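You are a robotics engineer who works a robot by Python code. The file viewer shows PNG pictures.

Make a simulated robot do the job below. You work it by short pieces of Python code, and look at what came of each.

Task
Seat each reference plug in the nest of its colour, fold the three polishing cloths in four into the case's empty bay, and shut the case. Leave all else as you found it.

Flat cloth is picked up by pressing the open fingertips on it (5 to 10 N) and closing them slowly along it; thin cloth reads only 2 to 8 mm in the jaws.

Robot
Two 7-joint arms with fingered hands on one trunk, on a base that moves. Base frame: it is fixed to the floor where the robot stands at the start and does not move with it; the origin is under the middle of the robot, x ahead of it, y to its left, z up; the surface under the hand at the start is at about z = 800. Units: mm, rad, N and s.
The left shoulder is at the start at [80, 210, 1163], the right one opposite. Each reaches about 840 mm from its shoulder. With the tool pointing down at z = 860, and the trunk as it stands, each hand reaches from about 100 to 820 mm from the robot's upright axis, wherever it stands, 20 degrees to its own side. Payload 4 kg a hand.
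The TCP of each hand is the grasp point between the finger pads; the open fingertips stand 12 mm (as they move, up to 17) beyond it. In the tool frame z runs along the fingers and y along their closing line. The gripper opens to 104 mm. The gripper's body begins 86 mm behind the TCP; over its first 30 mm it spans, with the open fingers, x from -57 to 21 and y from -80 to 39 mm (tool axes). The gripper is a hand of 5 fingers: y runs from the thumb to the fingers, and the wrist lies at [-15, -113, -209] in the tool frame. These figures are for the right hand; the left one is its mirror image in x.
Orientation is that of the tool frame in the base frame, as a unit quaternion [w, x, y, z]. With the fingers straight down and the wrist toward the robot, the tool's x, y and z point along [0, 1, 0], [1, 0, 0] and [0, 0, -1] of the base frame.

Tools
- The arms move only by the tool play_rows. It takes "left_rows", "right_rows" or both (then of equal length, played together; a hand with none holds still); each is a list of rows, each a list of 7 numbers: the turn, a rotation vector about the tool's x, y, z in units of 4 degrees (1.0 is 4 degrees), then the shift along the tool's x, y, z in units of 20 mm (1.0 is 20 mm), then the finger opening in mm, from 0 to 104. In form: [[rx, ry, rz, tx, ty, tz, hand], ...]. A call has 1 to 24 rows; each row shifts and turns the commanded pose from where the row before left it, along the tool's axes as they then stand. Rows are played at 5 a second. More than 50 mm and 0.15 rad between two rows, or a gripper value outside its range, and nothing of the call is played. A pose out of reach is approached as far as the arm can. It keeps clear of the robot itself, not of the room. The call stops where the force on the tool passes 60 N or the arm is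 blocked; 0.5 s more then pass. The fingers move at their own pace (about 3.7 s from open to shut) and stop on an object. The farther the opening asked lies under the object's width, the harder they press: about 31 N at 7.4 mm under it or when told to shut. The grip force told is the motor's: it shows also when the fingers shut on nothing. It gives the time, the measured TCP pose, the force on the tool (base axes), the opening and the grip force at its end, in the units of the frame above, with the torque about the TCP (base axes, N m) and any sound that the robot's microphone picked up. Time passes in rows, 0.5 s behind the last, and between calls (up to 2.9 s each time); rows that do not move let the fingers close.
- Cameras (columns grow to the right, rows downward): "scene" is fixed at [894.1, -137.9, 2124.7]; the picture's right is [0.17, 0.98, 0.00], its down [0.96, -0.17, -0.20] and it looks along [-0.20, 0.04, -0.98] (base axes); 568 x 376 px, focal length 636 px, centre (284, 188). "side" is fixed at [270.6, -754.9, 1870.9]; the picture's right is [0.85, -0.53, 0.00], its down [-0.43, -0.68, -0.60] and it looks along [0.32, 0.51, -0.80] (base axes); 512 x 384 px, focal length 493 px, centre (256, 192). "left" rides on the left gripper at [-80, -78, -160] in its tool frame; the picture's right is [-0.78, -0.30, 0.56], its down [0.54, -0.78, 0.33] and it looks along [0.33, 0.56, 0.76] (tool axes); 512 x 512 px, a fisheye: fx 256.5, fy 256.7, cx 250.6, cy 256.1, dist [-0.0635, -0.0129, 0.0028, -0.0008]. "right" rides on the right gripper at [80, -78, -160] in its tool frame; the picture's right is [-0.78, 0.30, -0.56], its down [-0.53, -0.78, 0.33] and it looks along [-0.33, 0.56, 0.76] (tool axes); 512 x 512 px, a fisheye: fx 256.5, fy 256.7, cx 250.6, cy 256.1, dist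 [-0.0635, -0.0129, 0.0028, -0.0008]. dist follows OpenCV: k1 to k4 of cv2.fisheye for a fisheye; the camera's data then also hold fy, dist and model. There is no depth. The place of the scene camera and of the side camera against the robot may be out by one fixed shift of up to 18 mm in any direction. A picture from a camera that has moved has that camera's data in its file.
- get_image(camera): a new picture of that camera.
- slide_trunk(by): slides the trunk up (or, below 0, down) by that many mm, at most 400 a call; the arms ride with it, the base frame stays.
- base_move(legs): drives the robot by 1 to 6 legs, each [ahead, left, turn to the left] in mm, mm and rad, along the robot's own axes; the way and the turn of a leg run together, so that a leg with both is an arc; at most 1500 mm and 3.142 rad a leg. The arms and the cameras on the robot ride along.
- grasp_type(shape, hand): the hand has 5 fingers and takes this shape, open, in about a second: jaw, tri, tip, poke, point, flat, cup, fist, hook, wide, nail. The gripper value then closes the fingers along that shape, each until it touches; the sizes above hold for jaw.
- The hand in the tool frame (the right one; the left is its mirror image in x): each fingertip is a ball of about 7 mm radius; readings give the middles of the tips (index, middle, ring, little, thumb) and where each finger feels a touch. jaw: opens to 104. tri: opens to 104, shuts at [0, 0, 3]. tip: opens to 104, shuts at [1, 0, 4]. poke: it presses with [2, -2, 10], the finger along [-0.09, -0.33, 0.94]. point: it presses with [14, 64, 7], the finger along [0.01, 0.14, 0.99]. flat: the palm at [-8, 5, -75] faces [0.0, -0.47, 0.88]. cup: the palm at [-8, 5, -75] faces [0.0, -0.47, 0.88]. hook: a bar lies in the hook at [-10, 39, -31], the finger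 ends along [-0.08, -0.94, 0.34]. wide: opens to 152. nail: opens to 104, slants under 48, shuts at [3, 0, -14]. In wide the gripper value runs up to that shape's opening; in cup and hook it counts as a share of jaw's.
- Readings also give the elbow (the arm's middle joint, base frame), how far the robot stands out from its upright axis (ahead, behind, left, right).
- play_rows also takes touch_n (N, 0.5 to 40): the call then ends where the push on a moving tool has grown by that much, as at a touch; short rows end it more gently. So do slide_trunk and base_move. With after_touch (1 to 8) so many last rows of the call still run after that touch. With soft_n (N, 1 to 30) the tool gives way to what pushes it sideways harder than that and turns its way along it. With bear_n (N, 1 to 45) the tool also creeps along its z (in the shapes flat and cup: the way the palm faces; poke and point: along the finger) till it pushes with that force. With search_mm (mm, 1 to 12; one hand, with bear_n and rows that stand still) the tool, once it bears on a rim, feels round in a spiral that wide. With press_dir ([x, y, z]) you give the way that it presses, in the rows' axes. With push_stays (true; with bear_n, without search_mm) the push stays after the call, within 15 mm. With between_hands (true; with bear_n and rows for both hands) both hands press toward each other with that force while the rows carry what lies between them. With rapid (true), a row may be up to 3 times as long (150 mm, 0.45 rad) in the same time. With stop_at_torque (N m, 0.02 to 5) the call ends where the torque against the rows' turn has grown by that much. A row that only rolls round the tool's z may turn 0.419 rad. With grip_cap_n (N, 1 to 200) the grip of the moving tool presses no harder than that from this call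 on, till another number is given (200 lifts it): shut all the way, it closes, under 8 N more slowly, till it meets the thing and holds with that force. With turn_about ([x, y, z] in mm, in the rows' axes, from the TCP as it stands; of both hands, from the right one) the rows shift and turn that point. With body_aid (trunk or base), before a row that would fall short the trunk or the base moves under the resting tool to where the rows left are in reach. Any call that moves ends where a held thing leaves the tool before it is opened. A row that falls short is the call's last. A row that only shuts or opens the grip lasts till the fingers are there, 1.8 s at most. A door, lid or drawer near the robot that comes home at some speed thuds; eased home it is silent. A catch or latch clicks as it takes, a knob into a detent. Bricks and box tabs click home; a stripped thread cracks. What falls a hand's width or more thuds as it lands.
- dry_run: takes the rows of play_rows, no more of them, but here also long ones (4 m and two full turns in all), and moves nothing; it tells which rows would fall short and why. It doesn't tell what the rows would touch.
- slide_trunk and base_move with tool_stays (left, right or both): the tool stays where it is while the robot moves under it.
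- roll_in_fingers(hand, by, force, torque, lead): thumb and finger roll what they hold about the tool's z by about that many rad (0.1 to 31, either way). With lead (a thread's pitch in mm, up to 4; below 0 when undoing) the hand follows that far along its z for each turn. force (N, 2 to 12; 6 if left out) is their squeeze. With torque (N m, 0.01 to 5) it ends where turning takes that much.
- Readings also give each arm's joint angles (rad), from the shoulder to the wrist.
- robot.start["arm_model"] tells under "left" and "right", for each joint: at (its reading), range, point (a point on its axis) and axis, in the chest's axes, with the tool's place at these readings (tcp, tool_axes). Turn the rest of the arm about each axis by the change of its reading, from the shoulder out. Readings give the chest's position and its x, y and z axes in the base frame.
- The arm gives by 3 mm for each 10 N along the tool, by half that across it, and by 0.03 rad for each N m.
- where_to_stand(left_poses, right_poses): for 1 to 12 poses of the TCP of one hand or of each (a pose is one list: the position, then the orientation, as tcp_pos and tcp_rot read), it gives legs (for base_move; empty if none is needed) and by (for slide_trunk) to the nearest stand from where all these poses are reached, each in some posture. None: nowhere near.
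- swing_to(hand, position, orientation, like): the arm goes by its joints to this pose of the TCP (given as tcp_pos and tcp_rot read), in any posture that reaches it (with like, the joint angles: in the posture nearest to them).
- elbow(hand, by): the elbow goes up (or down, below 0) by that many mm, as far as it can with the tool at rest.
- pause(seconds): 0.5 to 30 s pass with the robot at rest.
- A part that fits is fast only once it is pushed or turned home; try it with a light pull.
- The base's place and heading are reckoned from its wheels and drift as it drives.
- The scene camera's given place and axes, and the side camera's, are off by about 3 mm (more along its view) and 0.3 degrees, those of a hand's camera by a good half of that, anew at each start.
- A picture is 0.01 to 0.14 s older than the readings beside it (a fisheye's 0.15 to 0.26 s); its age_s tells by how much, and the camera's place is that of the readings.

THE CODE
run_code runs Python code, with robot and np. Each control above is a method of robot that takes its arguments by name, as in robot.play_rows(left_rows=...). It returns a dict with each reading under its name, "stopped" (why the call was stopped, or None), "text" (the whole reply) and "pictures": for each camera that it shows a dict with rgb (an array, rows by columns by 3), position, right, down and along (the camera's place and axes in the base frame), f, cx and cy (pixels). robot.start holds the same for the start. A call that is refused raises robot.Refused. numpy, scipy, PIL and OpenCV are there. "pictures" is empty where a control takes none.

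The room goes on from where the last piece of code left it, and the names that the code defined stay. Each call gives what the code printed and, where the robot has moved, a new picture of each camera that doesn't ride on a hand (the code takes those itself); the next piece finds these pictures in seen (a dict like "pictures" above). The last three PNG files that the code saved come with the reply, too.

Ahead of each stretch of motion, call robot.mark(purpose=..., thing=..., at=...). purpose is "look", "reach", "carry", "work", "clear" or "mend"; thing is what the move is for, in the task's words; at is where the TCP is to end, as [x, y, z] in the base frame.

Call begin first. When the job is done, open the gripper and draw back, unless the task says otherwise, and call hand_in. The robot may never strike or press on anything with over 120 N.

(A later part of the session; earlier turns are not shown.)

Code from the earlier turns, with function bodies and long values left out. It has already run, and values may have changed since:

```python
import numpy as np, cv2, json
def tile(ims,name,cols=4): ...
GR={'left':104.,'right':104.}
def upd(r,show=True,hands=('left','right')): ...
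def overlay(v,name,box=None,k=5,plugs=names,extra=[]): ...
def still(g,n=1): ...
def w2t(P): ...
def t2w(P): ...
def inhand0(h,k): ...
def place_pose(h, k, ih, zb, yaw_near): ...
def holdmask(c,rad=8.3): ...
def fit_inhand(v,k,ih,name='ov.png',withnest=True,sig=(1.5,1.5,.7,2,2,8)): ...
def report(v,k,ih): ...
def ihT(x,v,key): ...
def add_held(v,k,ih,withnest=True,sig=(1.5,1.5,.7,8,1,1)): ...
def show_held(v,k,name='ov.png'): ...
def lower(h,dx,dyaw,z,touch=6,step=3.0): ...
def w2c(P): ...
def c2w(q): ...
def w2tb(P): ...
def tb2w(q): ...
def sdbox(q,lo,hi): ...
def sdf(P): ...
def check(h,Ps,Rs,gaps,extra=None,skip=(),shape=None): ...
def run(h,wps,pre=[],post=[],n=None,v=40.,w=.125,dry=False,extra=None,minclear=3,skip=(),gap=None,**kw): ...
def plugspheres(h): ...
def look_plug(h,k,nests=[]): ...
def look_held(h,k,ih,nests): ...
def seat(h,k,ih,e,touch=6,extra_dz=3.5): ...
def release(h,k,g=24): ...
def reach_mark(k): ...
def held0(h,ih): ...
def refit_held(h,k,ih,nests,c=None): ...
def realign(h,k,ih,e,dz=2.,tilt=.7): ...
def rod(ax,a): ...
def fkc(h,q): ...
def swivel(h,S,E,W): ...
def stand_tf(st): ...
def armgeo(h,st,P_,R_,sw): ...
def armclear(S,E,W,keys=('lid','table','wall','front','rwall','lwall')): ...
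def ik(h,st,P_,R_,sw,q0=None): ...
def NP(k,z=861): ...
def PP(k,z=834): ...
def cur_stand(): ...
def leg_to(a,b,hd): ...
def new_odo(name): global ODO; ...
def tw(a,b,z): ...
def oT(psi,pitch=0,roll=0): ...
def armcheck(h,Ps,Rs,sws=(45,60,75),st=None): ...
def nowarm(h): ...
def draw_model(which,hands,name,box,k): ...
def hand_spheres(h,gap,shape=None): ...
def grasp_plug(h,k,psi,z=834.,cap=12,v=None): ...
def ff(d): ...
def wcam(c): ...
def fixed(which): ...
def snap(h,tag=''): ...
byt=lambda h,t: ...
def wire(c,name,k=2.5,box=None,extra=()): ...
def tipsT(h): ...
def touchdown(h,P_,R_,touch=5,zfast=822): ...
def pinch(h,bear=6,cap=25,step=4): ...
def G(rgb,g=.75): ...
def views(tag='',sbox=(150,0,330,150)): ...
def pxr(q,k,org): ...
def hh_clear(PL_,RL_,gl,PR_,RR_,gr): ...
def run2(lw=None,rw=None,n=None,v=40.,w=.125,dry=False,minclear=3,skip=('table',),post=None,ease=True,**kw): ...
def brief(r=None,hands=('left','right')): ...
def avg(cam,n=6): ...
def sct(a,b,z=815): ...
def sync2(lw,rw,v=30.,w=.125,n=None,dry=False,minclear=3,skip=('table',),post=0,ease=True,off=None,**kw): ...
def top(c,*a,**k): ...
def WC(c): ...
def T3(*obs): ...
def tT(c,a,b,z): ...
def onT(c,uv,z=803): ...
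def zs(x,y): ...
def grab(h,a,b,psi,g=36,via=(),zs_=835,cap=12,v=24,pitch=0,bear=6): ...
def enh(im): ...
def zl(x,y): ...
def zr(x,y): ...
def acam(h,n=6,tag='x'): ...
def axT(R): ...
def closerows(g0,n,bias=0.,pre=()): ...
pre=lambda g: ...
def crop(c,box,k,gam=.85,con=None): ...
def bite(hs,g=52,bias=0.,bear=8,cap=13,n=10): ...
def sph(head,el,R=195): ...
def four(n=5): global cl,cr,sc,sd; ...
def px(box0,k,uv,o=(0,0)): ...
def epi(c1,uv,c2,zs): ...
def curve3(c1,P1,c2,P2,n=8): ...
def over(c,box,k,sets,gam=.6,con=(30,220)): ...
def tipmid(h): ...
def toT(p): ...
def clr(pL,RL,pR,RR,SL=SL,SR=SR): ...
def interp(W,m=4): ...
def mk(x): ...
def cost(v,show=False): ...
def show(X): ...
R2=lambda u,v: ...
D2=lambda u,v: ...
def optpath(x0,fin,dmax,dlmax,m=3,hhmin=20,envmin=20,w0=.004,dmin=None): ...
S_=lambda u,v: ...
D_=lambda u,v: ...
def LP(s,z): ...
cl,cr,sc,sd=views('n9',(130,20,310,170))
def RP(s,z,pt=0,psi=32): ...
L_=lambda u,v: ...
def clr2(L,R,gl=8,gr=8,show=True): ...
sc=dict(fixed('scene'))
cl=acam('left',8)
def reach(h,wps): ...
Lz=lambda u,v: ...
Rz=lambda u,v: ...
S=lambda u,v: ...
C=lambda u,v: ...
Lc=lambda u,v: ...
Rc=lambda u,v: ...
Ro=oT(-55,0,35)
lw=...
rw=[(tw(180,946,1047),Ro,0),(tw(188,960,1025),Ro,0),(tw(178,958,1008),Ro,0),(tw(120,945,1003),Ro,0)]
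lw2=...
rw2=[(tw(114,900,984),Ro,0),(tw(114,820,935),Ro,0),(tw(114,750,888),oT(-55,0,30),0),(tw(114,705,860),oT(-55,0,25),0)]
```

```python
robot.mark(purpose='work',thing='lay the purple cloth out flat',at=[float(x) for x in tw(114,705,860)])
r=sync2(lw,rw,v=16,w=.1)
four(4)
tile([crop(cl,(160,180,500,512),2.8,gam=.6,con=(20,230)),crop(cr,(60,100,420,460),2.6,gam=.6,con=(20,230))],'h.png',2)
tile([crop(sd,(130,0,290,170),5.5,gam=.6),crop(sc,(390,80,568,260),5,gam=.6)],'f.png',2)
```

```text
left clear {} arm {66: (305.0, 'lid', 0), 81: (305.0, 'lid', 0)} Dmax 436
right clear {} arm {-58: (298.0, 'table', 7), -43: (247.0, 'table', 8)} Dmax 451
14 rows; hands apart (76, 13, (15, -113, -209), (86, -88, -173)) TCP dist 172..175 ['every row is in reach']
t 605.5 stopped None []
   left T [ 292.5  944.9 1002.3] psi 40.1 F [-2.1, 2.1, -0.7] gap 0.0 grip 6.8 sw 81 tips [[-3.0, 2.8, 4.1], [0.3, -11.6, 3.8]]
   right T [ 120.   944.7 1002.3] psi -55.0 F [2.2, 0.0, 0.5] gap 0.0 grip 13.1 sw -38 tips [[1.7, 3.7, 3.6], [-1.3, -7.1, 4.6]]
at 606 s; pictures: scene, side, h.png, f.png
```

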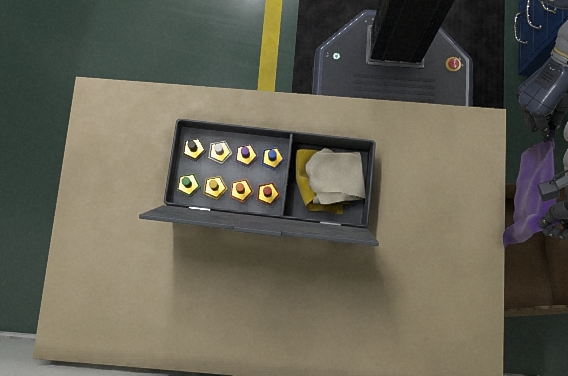

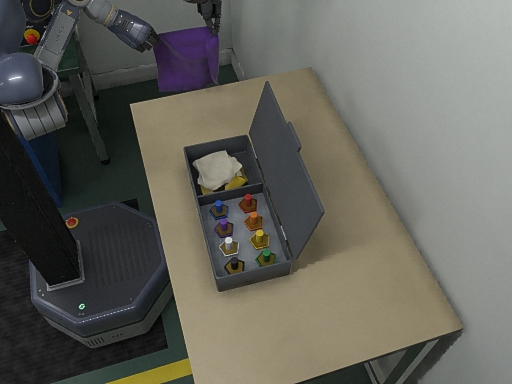

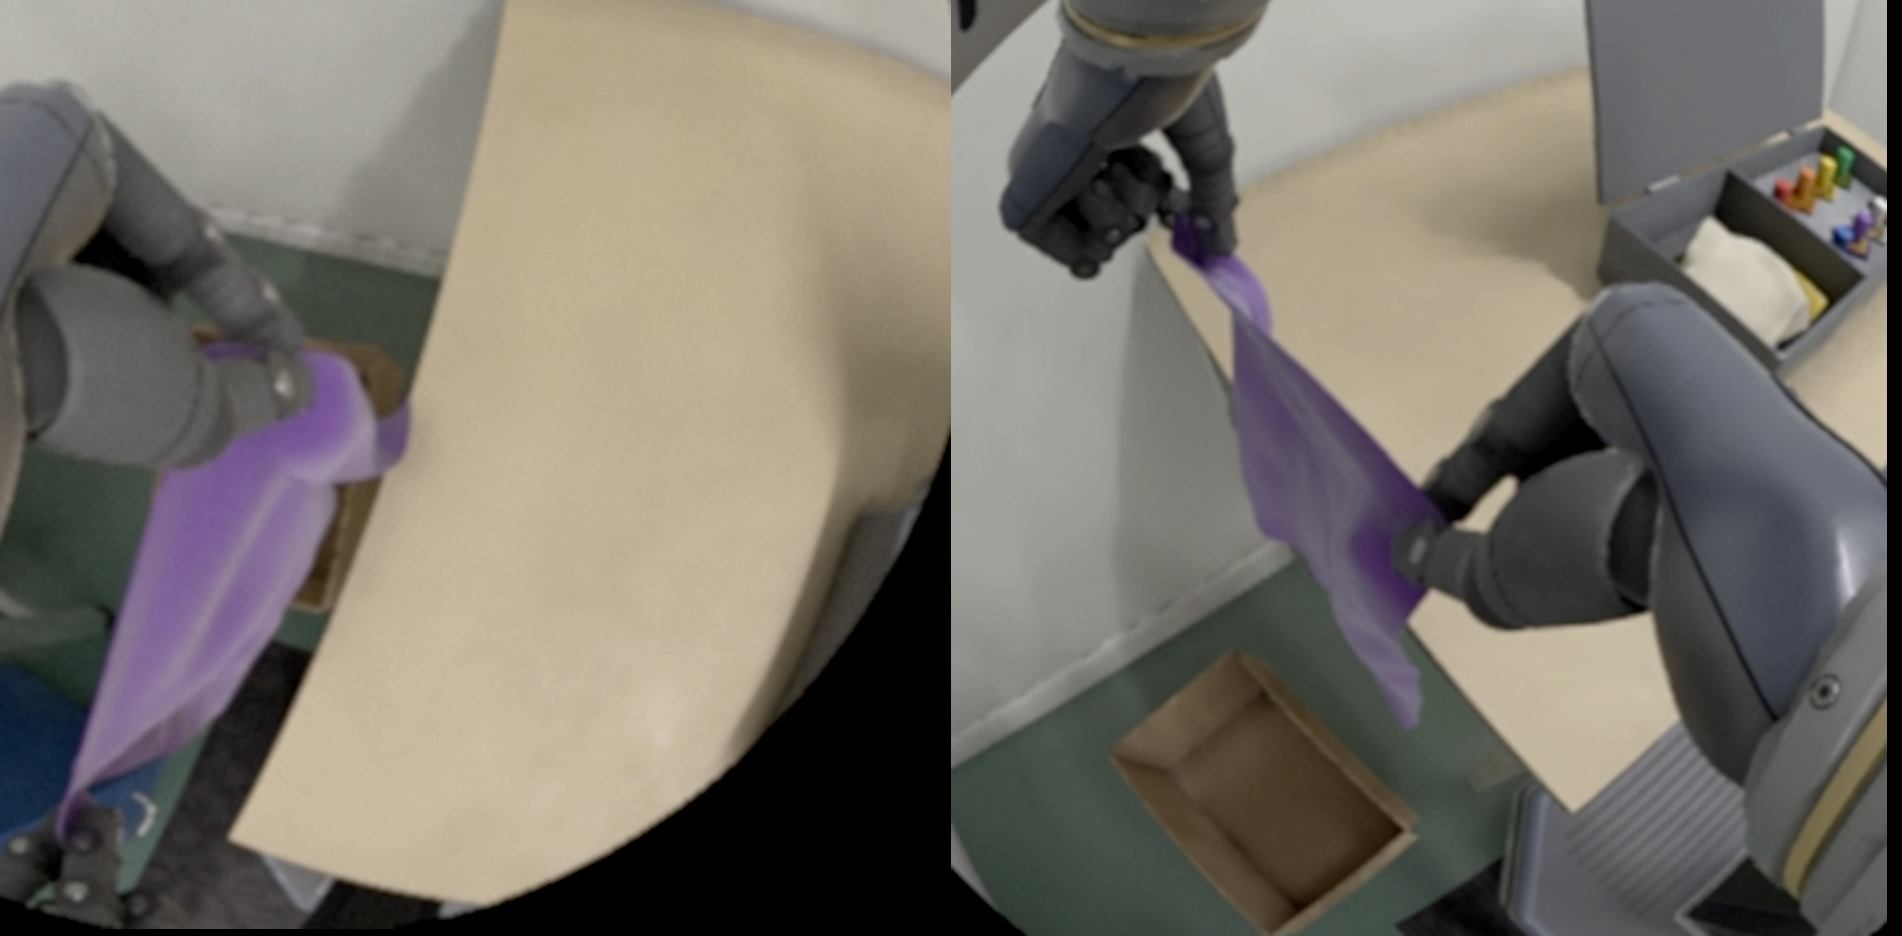

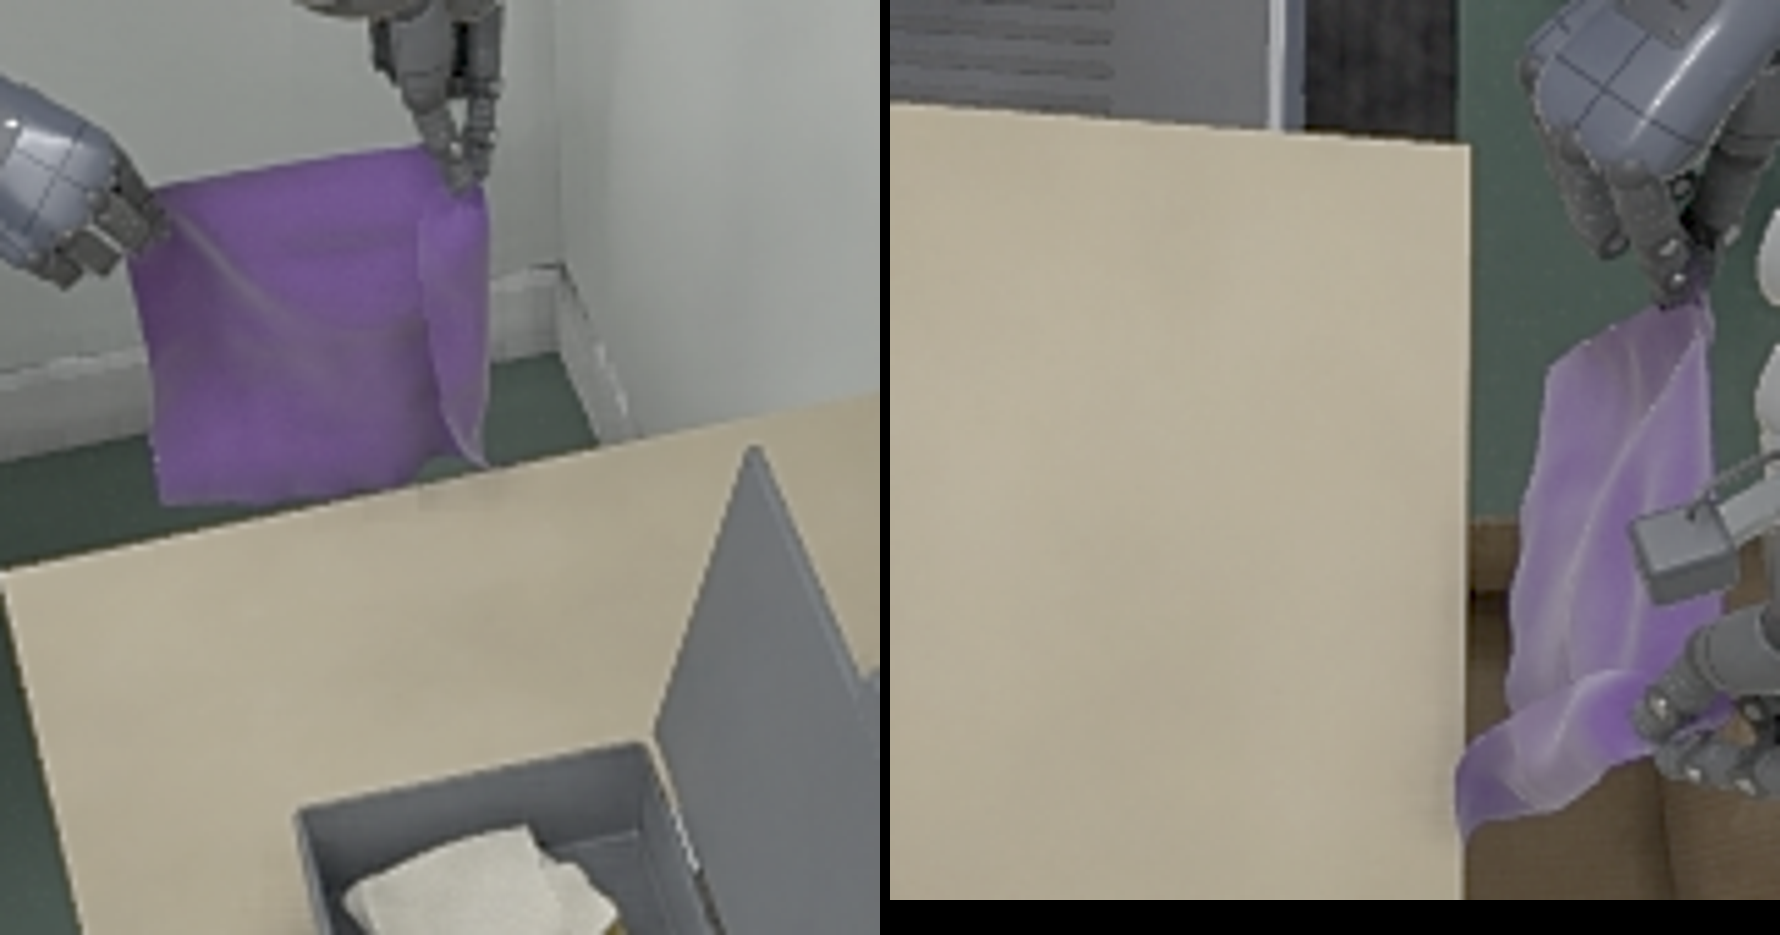

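```python
lw2=[(tw(262,905,990),oT(38,-5,-12),0),(tw(256,860,965),oT(36,-5,-12),0),(tw(258,800,925),oT(34,-5,-12),0)]
rw2=[(tw(90,905,990),Ro,0),(tw(84,860,965),Ro,0),(tw(86,800,925),oT(-55,0,33),0)]
r=sync2(lw2,rw2,v=16,w=.1)
four(4)
tile([crop(cl,(100,180,440,512),2.8,gam=.6,con=(20,230)),crop(cr,(60,100,420,460),2.6,gam=.6,con=(20,230))],'h.png',2)
tile([crop(sd,(130,0,290,170),5.5,gam=.6),crop(sc,(390,80,568,260),5,gam=.6)],'f.png',2)
```

```text
left clear {} arm {66: (217.0, 'lid', 13), 81: (217.0, 'lid', 13)} Dmax 378
right clear {} arm {-53: (255.0, 'table', 13), -38: (245.0, 'table', 13)} Dmax 407
14 rows; hands apart (70, 13, (15, -113, -209), (86, -88, -173)) TCP dist 172..172 ['every row is in reach']
t 609.3 stopped None []
   left T [258.3 799.7 924.4] psi 33.9 F [-1.5, 2.2, 0.6] gap 0.0 grip 5.6 sw 83 tips [[-2.5, 3.0, 4.1], [1.1, -10.9, 3.8]]
   right T [ 86.  800.4 925.7] psi -55.2 F [0.6, -0.3, 2.0] gap 0.0 grip 13.3 sw -25 tips [[1.7, 3.7, 3.6], [-1.3, -7.1, 4.6]]
at 610 s; pictures: scene, side, h.png, f.png
```

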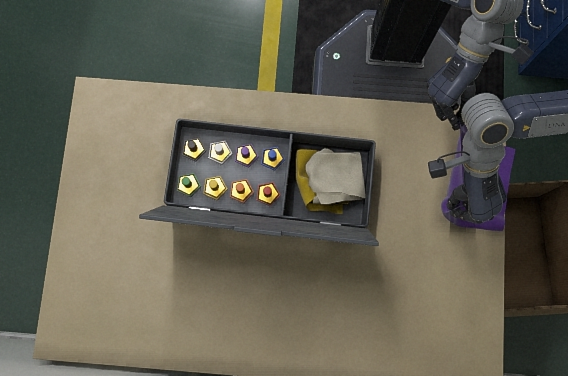

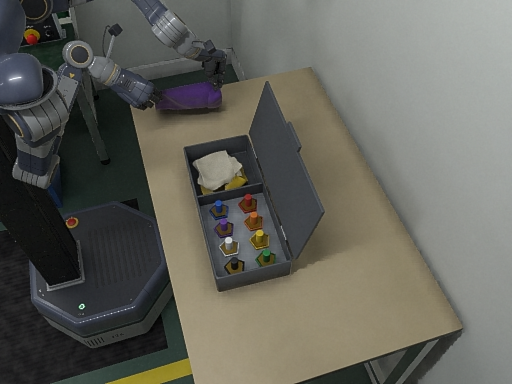

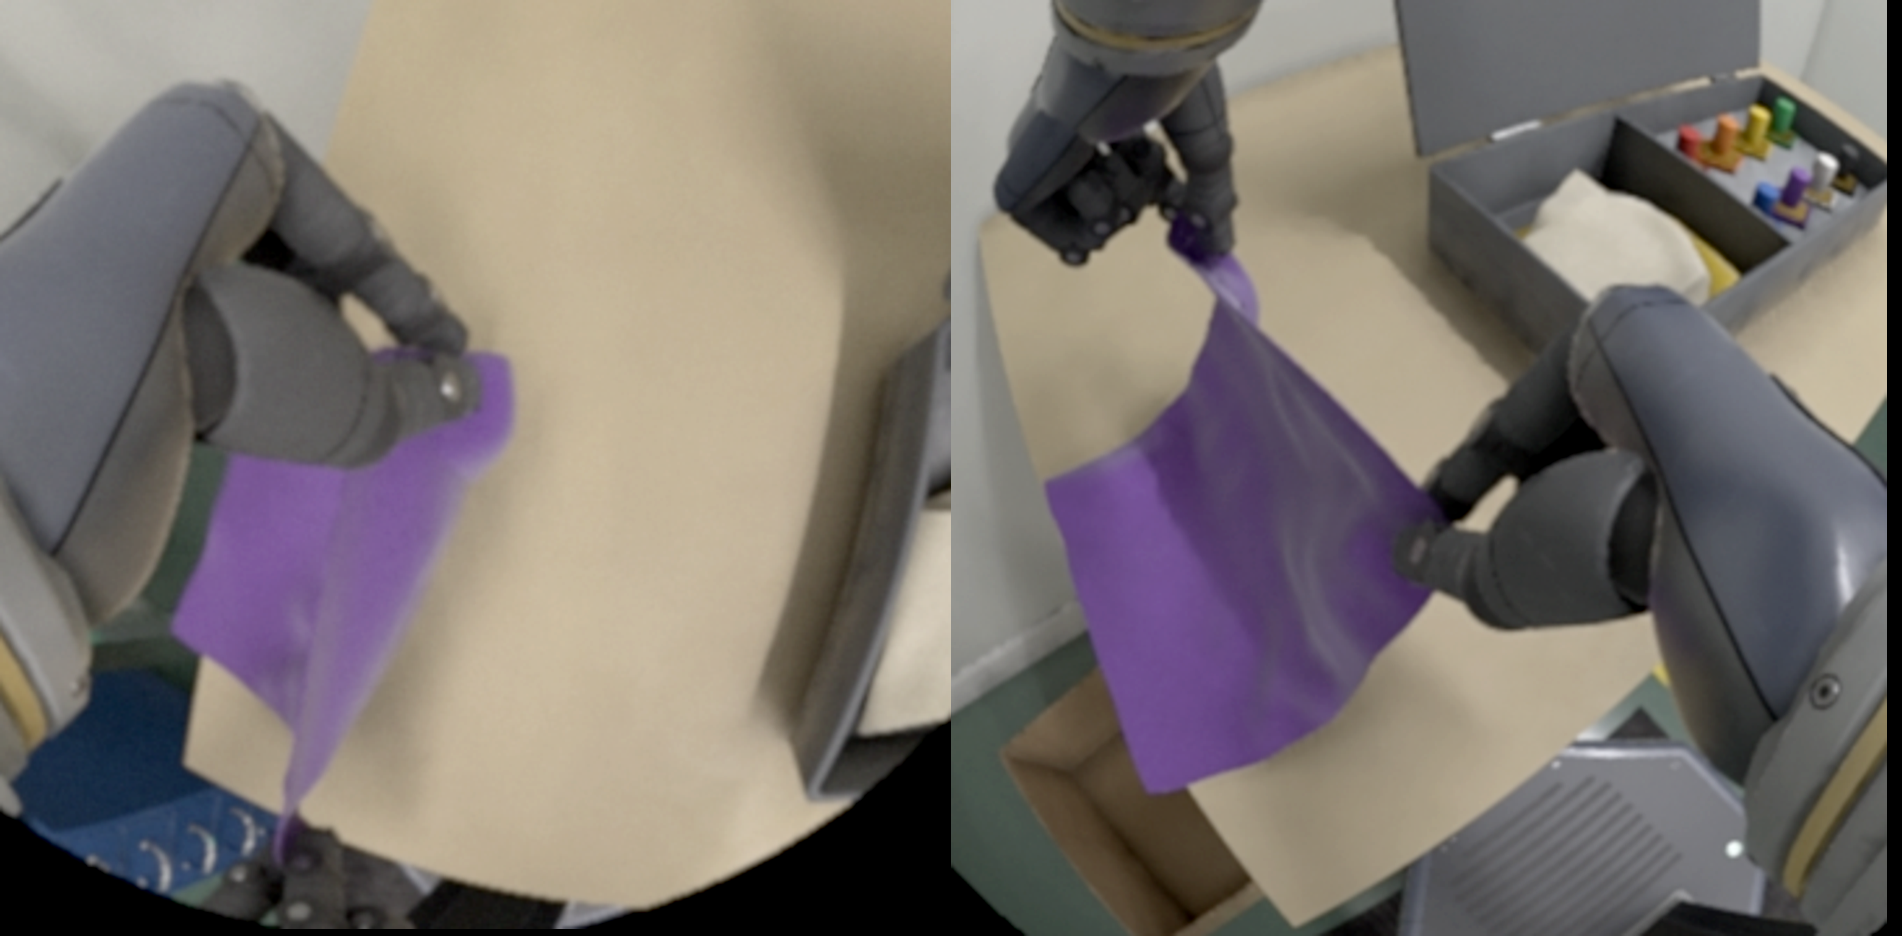

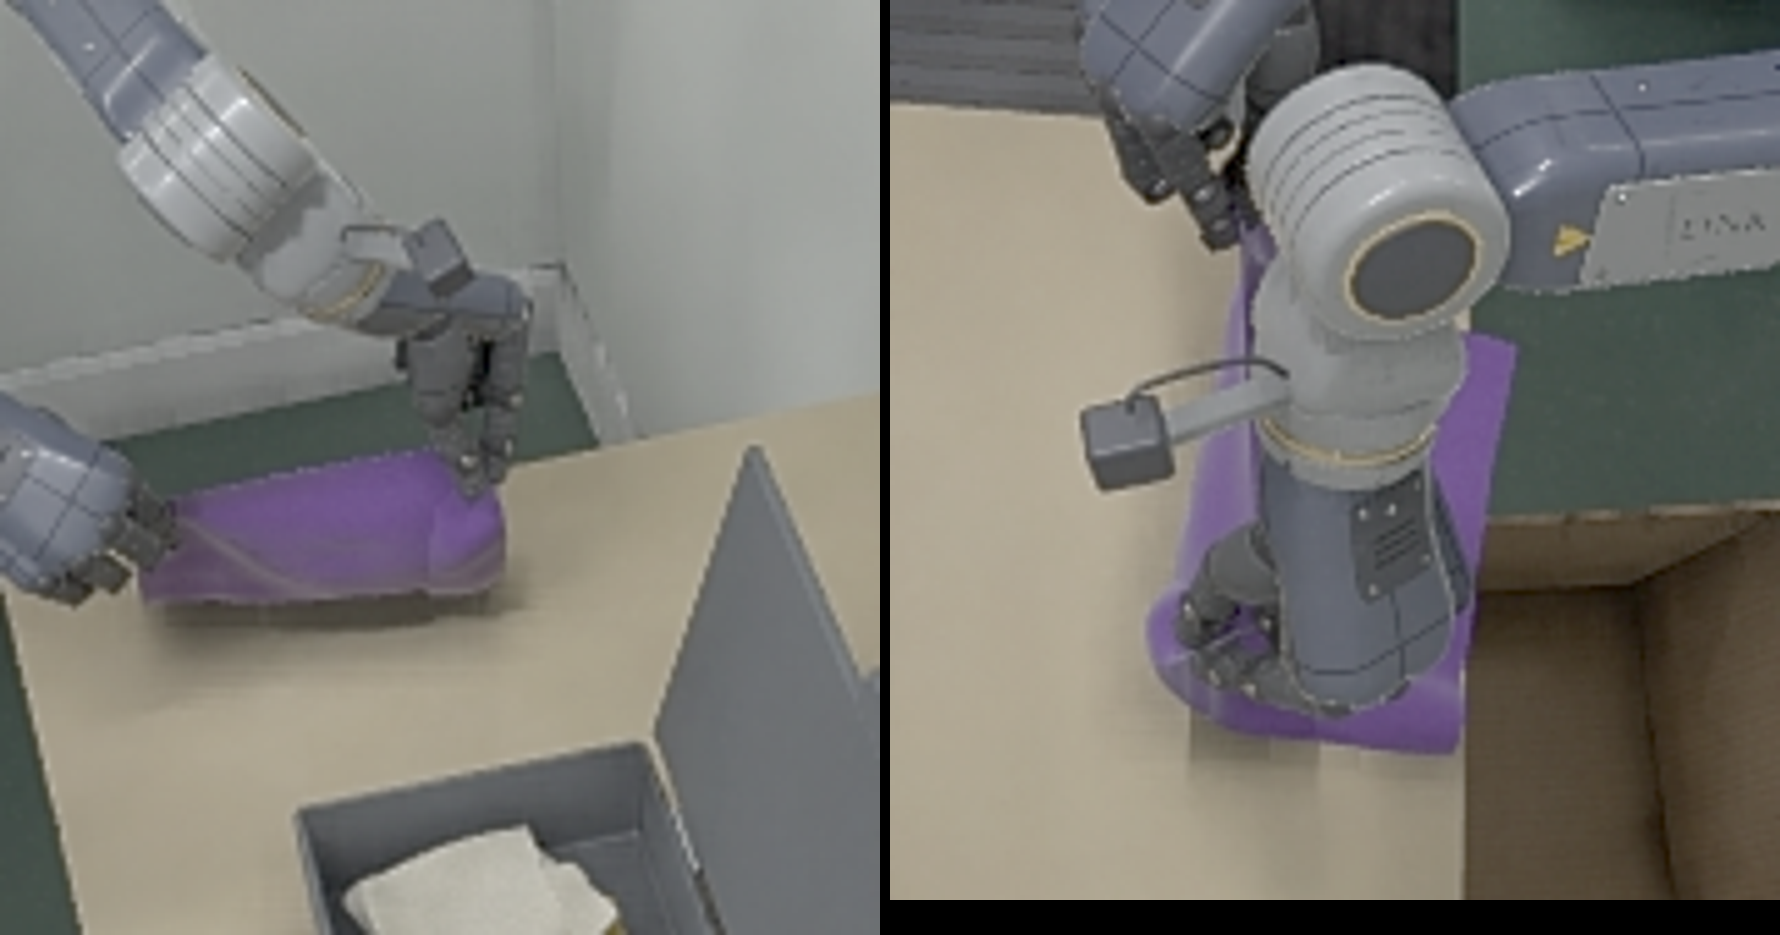

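```python
four(8)
tile([top(c,40,360,720,990,z=803,k=2.3,gam=.6,grid=50) for c in (sc,cr,cl)],'t.png',3)
tile([crop(cr,(85,170,200,330),6,gam=.55,con=(40,230)),crop(sc,(435,190,515,240),14,gam=.5,con=(40,230))],'h.png',2)
```

```text
at 610 s; pictures: t.png
```

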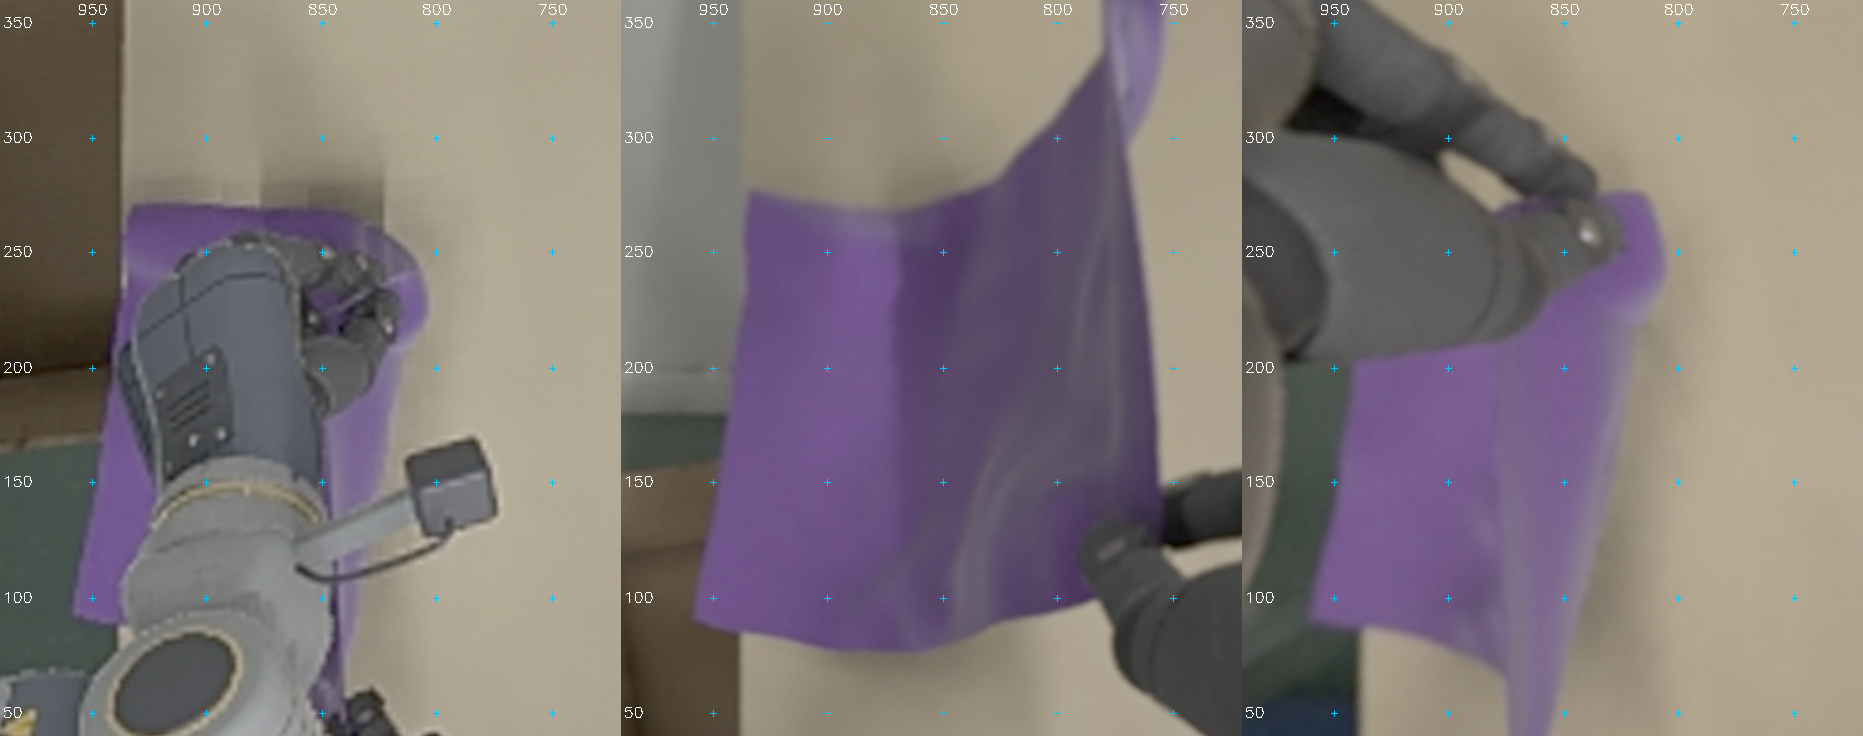

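```python
for R in [(84,702,836,-55,0,25),(80,704,830,-50,0,20),(78,706,826,-45,0,15)]:
    clr2((R[0]+172,R[1],R[2],30,-5,-12),R,gl=40,gr=30)
lw2=[(tw(256,750,880),oT(31,-5,-12),0),(tw(252,704,834),oT(28,-3,-12),0)]
rw2=[(tw(84,750,880),oT(-53,0,27),0),(tw(80,704,832),oT(-50,0,20),0)]
r=sync2(lw2,rw2,v=16,w=.1)
four(4)
tile([top(c,20,340,640,950,z=803,k=2,gam=.6,grid=50) for c in (sc,cr,cl)],'t.png',3)
tile([crop(cl,(100,180,440,512),2.8,gam=.6,con=(20,230)),crop(cr,(40,100,400,460),2.6,gam=.6,con=(20,230))],'h.png',2)
```

```text
hh 54 ((15, -113, -209), (86, -88, -173)) L {'lwall': 22.6} R {'front': 13.9, 'lwall': 13.9}
hh 53 ((15, -113, -209), (86, -88, -173)) L {'lwall': 24.4} R {'front': 16.6, 'lwall': 16.6}
hh 55 ((15, -113, -209), (86, -88, -173)) L {'lwall': 26.3} R {'front': 19.6, 'lwall': 19.6}
left clear {} arm {68: (132.0, 'front', 10), 83: (132.0, 'front', 10)} Dmax 438
right clear {'front': (29.5, 10, (3, 27, -52)), 'lwall': (29.5, 10, (3, 27, -52))} arm {-40: (183.0, 'table', 10), -25: (182.0, 'table', 10)} Dmax 277
11 rows; hands apart (48, 10, (15, -113, -209), (86, -88, -173)) TCP dist 172..172 ['every row is in reach']
t 612.9 stopped None []
   left T [252.  704.4 834.4] psi 28.2 F [-2.0, 1.5, -1.0] gap 0.0 grip 5.7 sw 83 tips [[-2.5, 3.0, 4.1], [1.1, -10.9, 3.8]]
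   right T [ 80.1 702.8 832.3] psi -50.0 F [1.2, -0.4, 1.6] gap 0.0 grip 12.8 sw -24 tips [[1.7, 3.7, 3.6], [-1.3, -7.1, 4.6]]
at 613 s; pictures: scene, side, t.png, h.png
```

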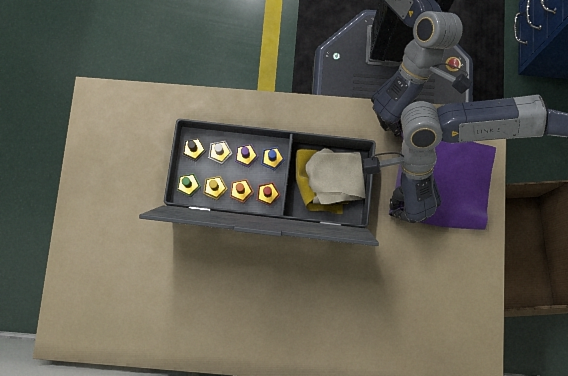

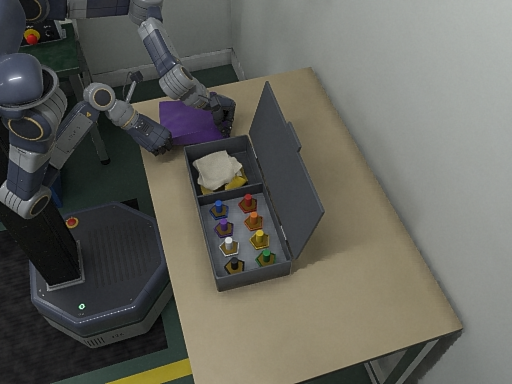

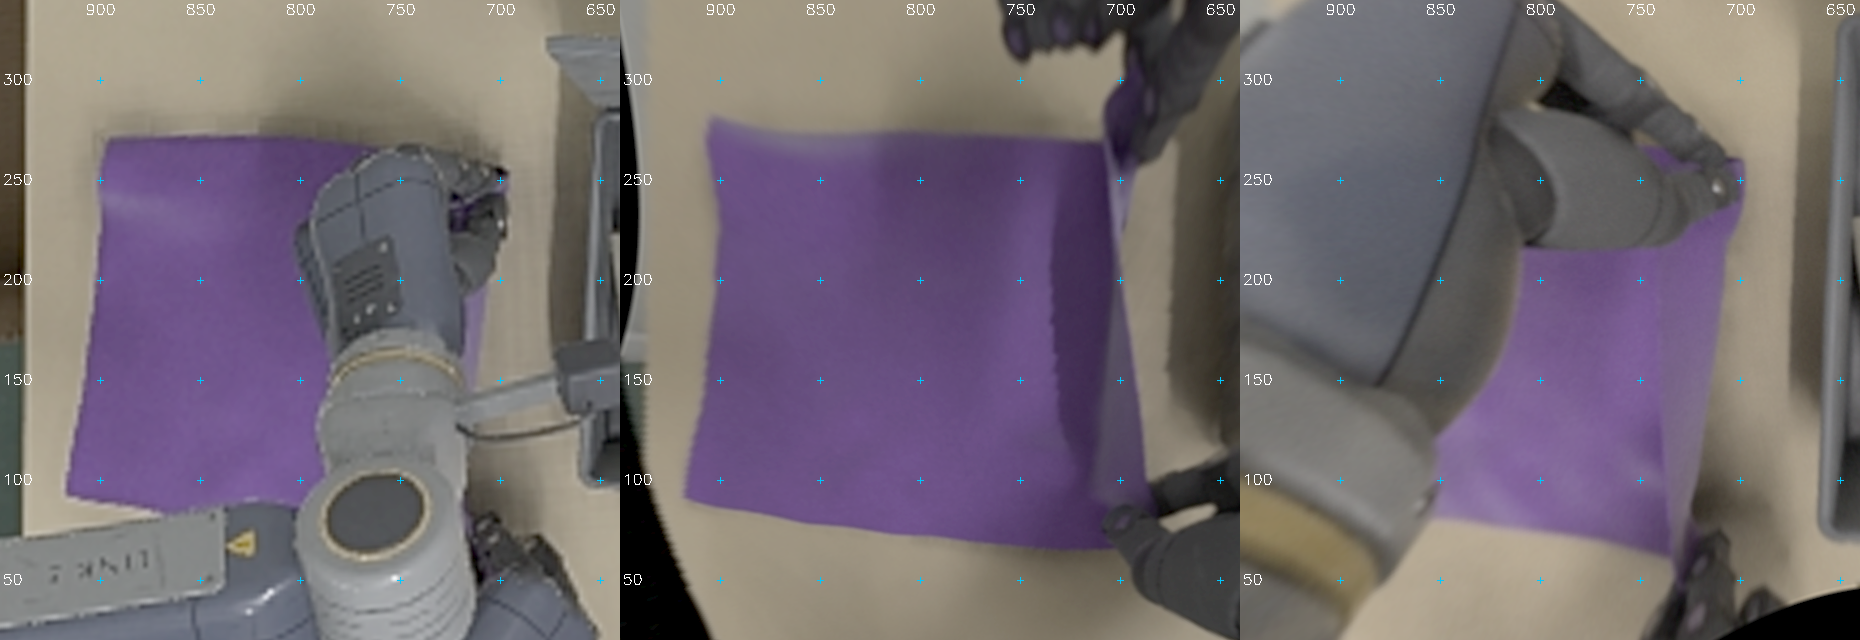

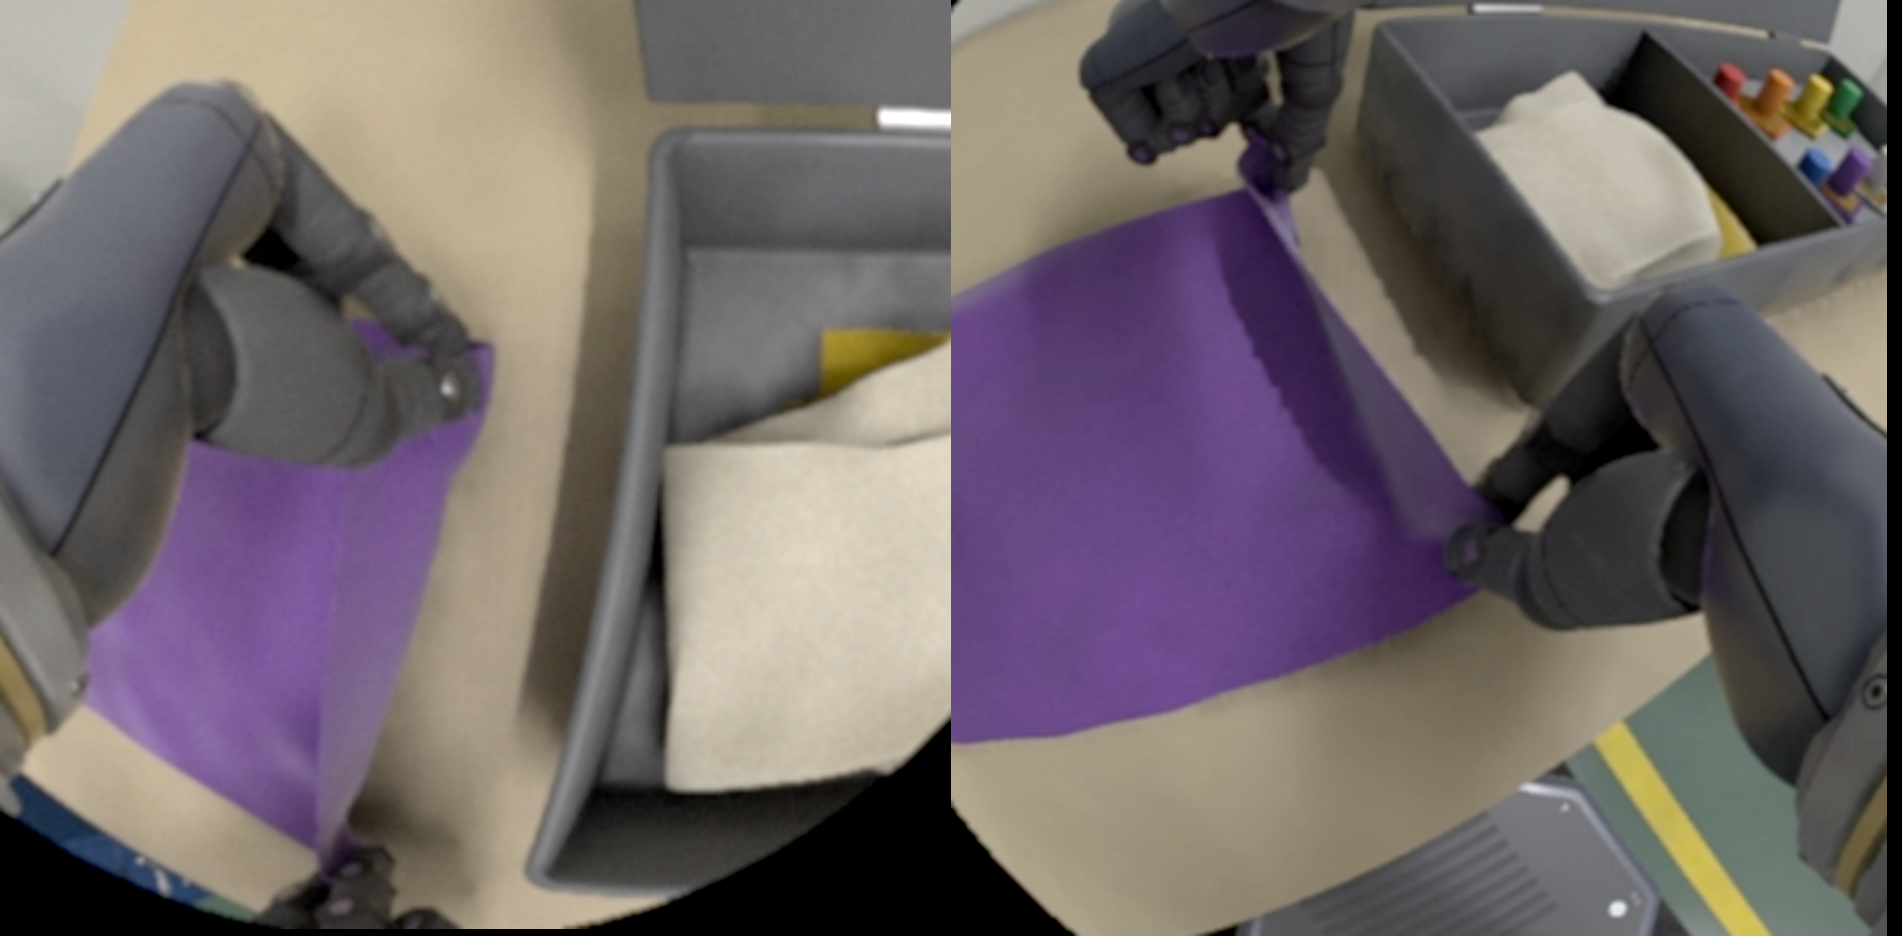

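```python
robot.mark(purpose='clear',thing='purple cloth, laid flat',at=[float(x) for x in tw(92,712,865)])
r=sync2([(tw(251,698,824),oT(28,0,-12),0)],[(tw(79,698,820),oT(-48,0,16),0)],v=8,ease=False)
r=robot.play_rows(left_rows=[[0,0,0,0,.1,0,20],[0,0,0,0,.2,-.05,36]],right_rows=[[0,0,0,0,.15,0,18],[0,0,0,0,.15,-.05,28]]); GR['left']=36;GR['right']=28; upd(r,False); brief(r)
lw=[(tw(256,700,860),oT(26,0,-13),38),(tw(215,800,895),oT(8,0,-20),48),(tw(118,890,865),oT(-7,0,-26),54)]
rw=[(tw(76,694,850),oT(-46,0,14),30),(tw(76,698,872),oT(-28,0,5),42),(tw(88,708,865),oT(-7,0,-4),54)]
sync2(lw,rw,v=26,w=.11,dry=True)
```

```text
left clear {'lwall': (28.2, 1, (0, -34, -30))} arm {68: (114.0, 'front', 1), 83: (114.0, 'front', 1)} Dmax 443
right clear {'front': (23.5, 1, (3, 27, -52)), 'lwall': (23.5, 1, (3, 27, -52))} arm {-39: (174.0, 'table', 1), -24: (174.0, 'table', 1)} Dmax 257
2 rows; hands apart (44, 1, (15, -113, -209), (86, -88, -173)) TCP dist 172..172 ['every row is in reach']
t 614.0 stopped None []
   left T [251.  698.3 824. ] psi 27.8 F [-2.8, 2.5, -0.4] gap 0.0 grip 10.2 sw 85 tips [[-1.6, 2.3, 3.9], [1.1, -10.9, 3.8]]
   right T [ 78.2 697.9 820.1] psi -47.9 F [1.3, -0.2, 1.6] gap 0.0 grip 12.7 sw -23 tips [[1.7, 3.7, 3.6], [-1.3, -7.1, 4.6]]
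t 615.6 stopped None []
   left T [255.7 700.9 824.5] psi 27.8 F [-0.7, 1.5, -1.3] gap 40.0 grip 0.0 sw 85 tips [[0.0, 25.8, 3.0], [-0.3, -25.9, 2.7]]
   right T [ 81.8 693.5 820.7] psi -47.9 F [-1.4, -0.2, 1.8] gap 28.4 grip 0.0 sw -23 tips [[0.7, 21.3, 3.8], [0.9, -21.6, 2.7]]
left clear {'lwall': (22.2, 0, (0, -52, -30))} arm {70: (124.0, 'front', 0), 85: (124.0, 'front', 0)} Dmax 440
right clear {'front': (8.7, 0, (3, 38, -28)), 'lwall': (8.7, 0, (3, 38, -28))} arm {-38: (183.0, 'table', 0), -23: (181.0, 'table', 0)} Dmax 249
14 rows; hands apart (2, 4, (15, -113, -209), (86, -88, -173)) TCP dist 171..184 ['every row is in reach']
at 616 s; pictures: scene, side
```

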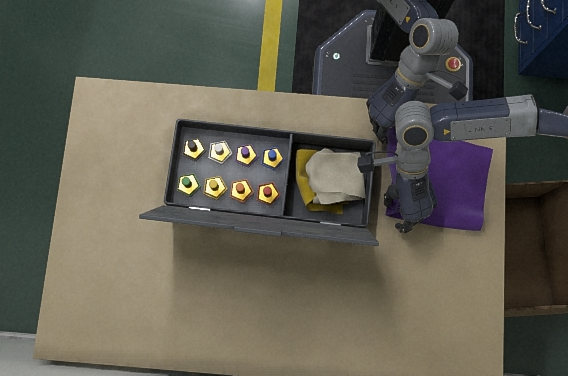

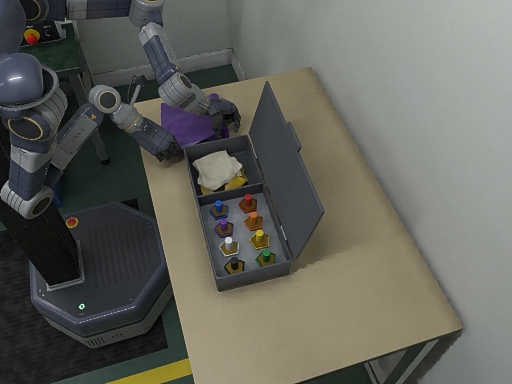

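```python
lw=[(tw(262,703,864),oT(26,0,-14),40),(tw(262,830,902),oT(10,0,-22),48),(tw(200,902,895),oT(-5,0,-28),54),(tw(118,892,862),oT(-7,0,-28),54)]
rw=[(tw(76,694,848),oT(-46,0,15),30),(tw(72,697,870),oT(-32,0,13),40),(tw(76,702,872),oT(-16,0,7),54),(tw(86,706,862),oT(-7,0,0),54)]
sync2(lw,rw,v=28,w=.11,dry=True)
clr2((114,890,812,-7,0,-28),(90,706,812,-7,0,0),54,54); clr2((114,890,812,-7,0,-28),(90,706,812,-7,0,-4),54,54)
```

```text
left clear {'lwall': (22.7, 0, (0, -53, -30))} arm {70: (125.0, 'front', 0), 85: (125.0, 'front', 0)} Dmax 439
right clear {'front': (8.6, 0, (3, 38, -28)), 'lwall': (8.6, 0, (3, 38, -28))} arm {-38: (182.0, 'table', 0), -23: (180.0, 'table', 0)} Dmax 249
16 rows; hands apart (34, 3, (15, -113, -209), (86, -88, -173)) TCP dist 177..242 ['every row is in reach']
hh 55 ((-86, -88, -173), (86, -88, -173)) L {} R {'front': -0.5, 'lwall': -0.5}
hh 45 ((-86, -88, -173), (86, -88, -173)) L {} R {'front': 4.1, 'lwall': 4.1}
at 616 s; pictures: scene, side
```

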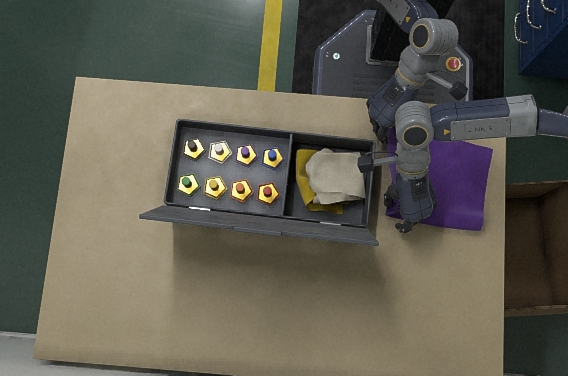

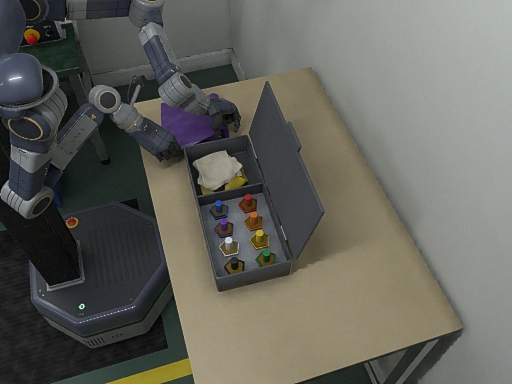

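```python
rw[-2]=(tw(76,702,872),oT(-16,0,2),54); rw[-1]=(tw(86,706,862),oT(-7,0,-8),54)
lw[-1]=(tw(118,892,862),oT(-7,0,-26),54)
robot.mark(purpose='reach',thing='purple cloth, its two near corners',at=[float(x) for x in tw(90,706,819)])
r=sync2(lw,rw,v=28,w=.11)
four(6)
tile([top(c,20,340,640,950,z=803,k=2,gam=.6,grid=50) for c in (sc,cr,cl)],'t.png',3)
tile([top(cr,30,150,650,770,z=803,k=7,gam=.6,grid=25),top(cl,50,170,830,950,z=803,k=7,gam=.6,grid=25)],'h.png',2)
```

```text
left clear {'lwall': (22.7, 0, (0, -53, -30))} arm {70: (125.0, 'front', 0), 85: (125.0, 'front', 0)} Dmax 439
right clear {'front': (8.6, 0, (3, 38, -28)), 'lwall': (8.6, 0, (3, 38, -28))} arm {-38: (182.0, 'table', 0), -23: (180.0, 'table', 0)} Dmax 249
16 rows; hands apart (33, 15, (-86, -88, -173), (86, -88, -173)) TCP dist 177..242 ['every row is in reach']
t 619.4 stopped None []
   left T [118.7 892.6 862.2] psi -7.1 F [1.0, 1.4, 0.2] gap 52.9 grip 0.1 sw 87 tips [[-0.7, 34.3, 3.2], [-0.4, -35.3, 2.9]]
   right T [ 86.5 706.5 862.5] psi -7.0 F [-0.4, -1.0, 2.0] gap 52.2 grip 0.2 sw 15 tips [[-0.7, 34.3, 3.8], [0.3, -34.2, 3.4]]
at 619 s; pictures: scene, side, t.png, h.png
```

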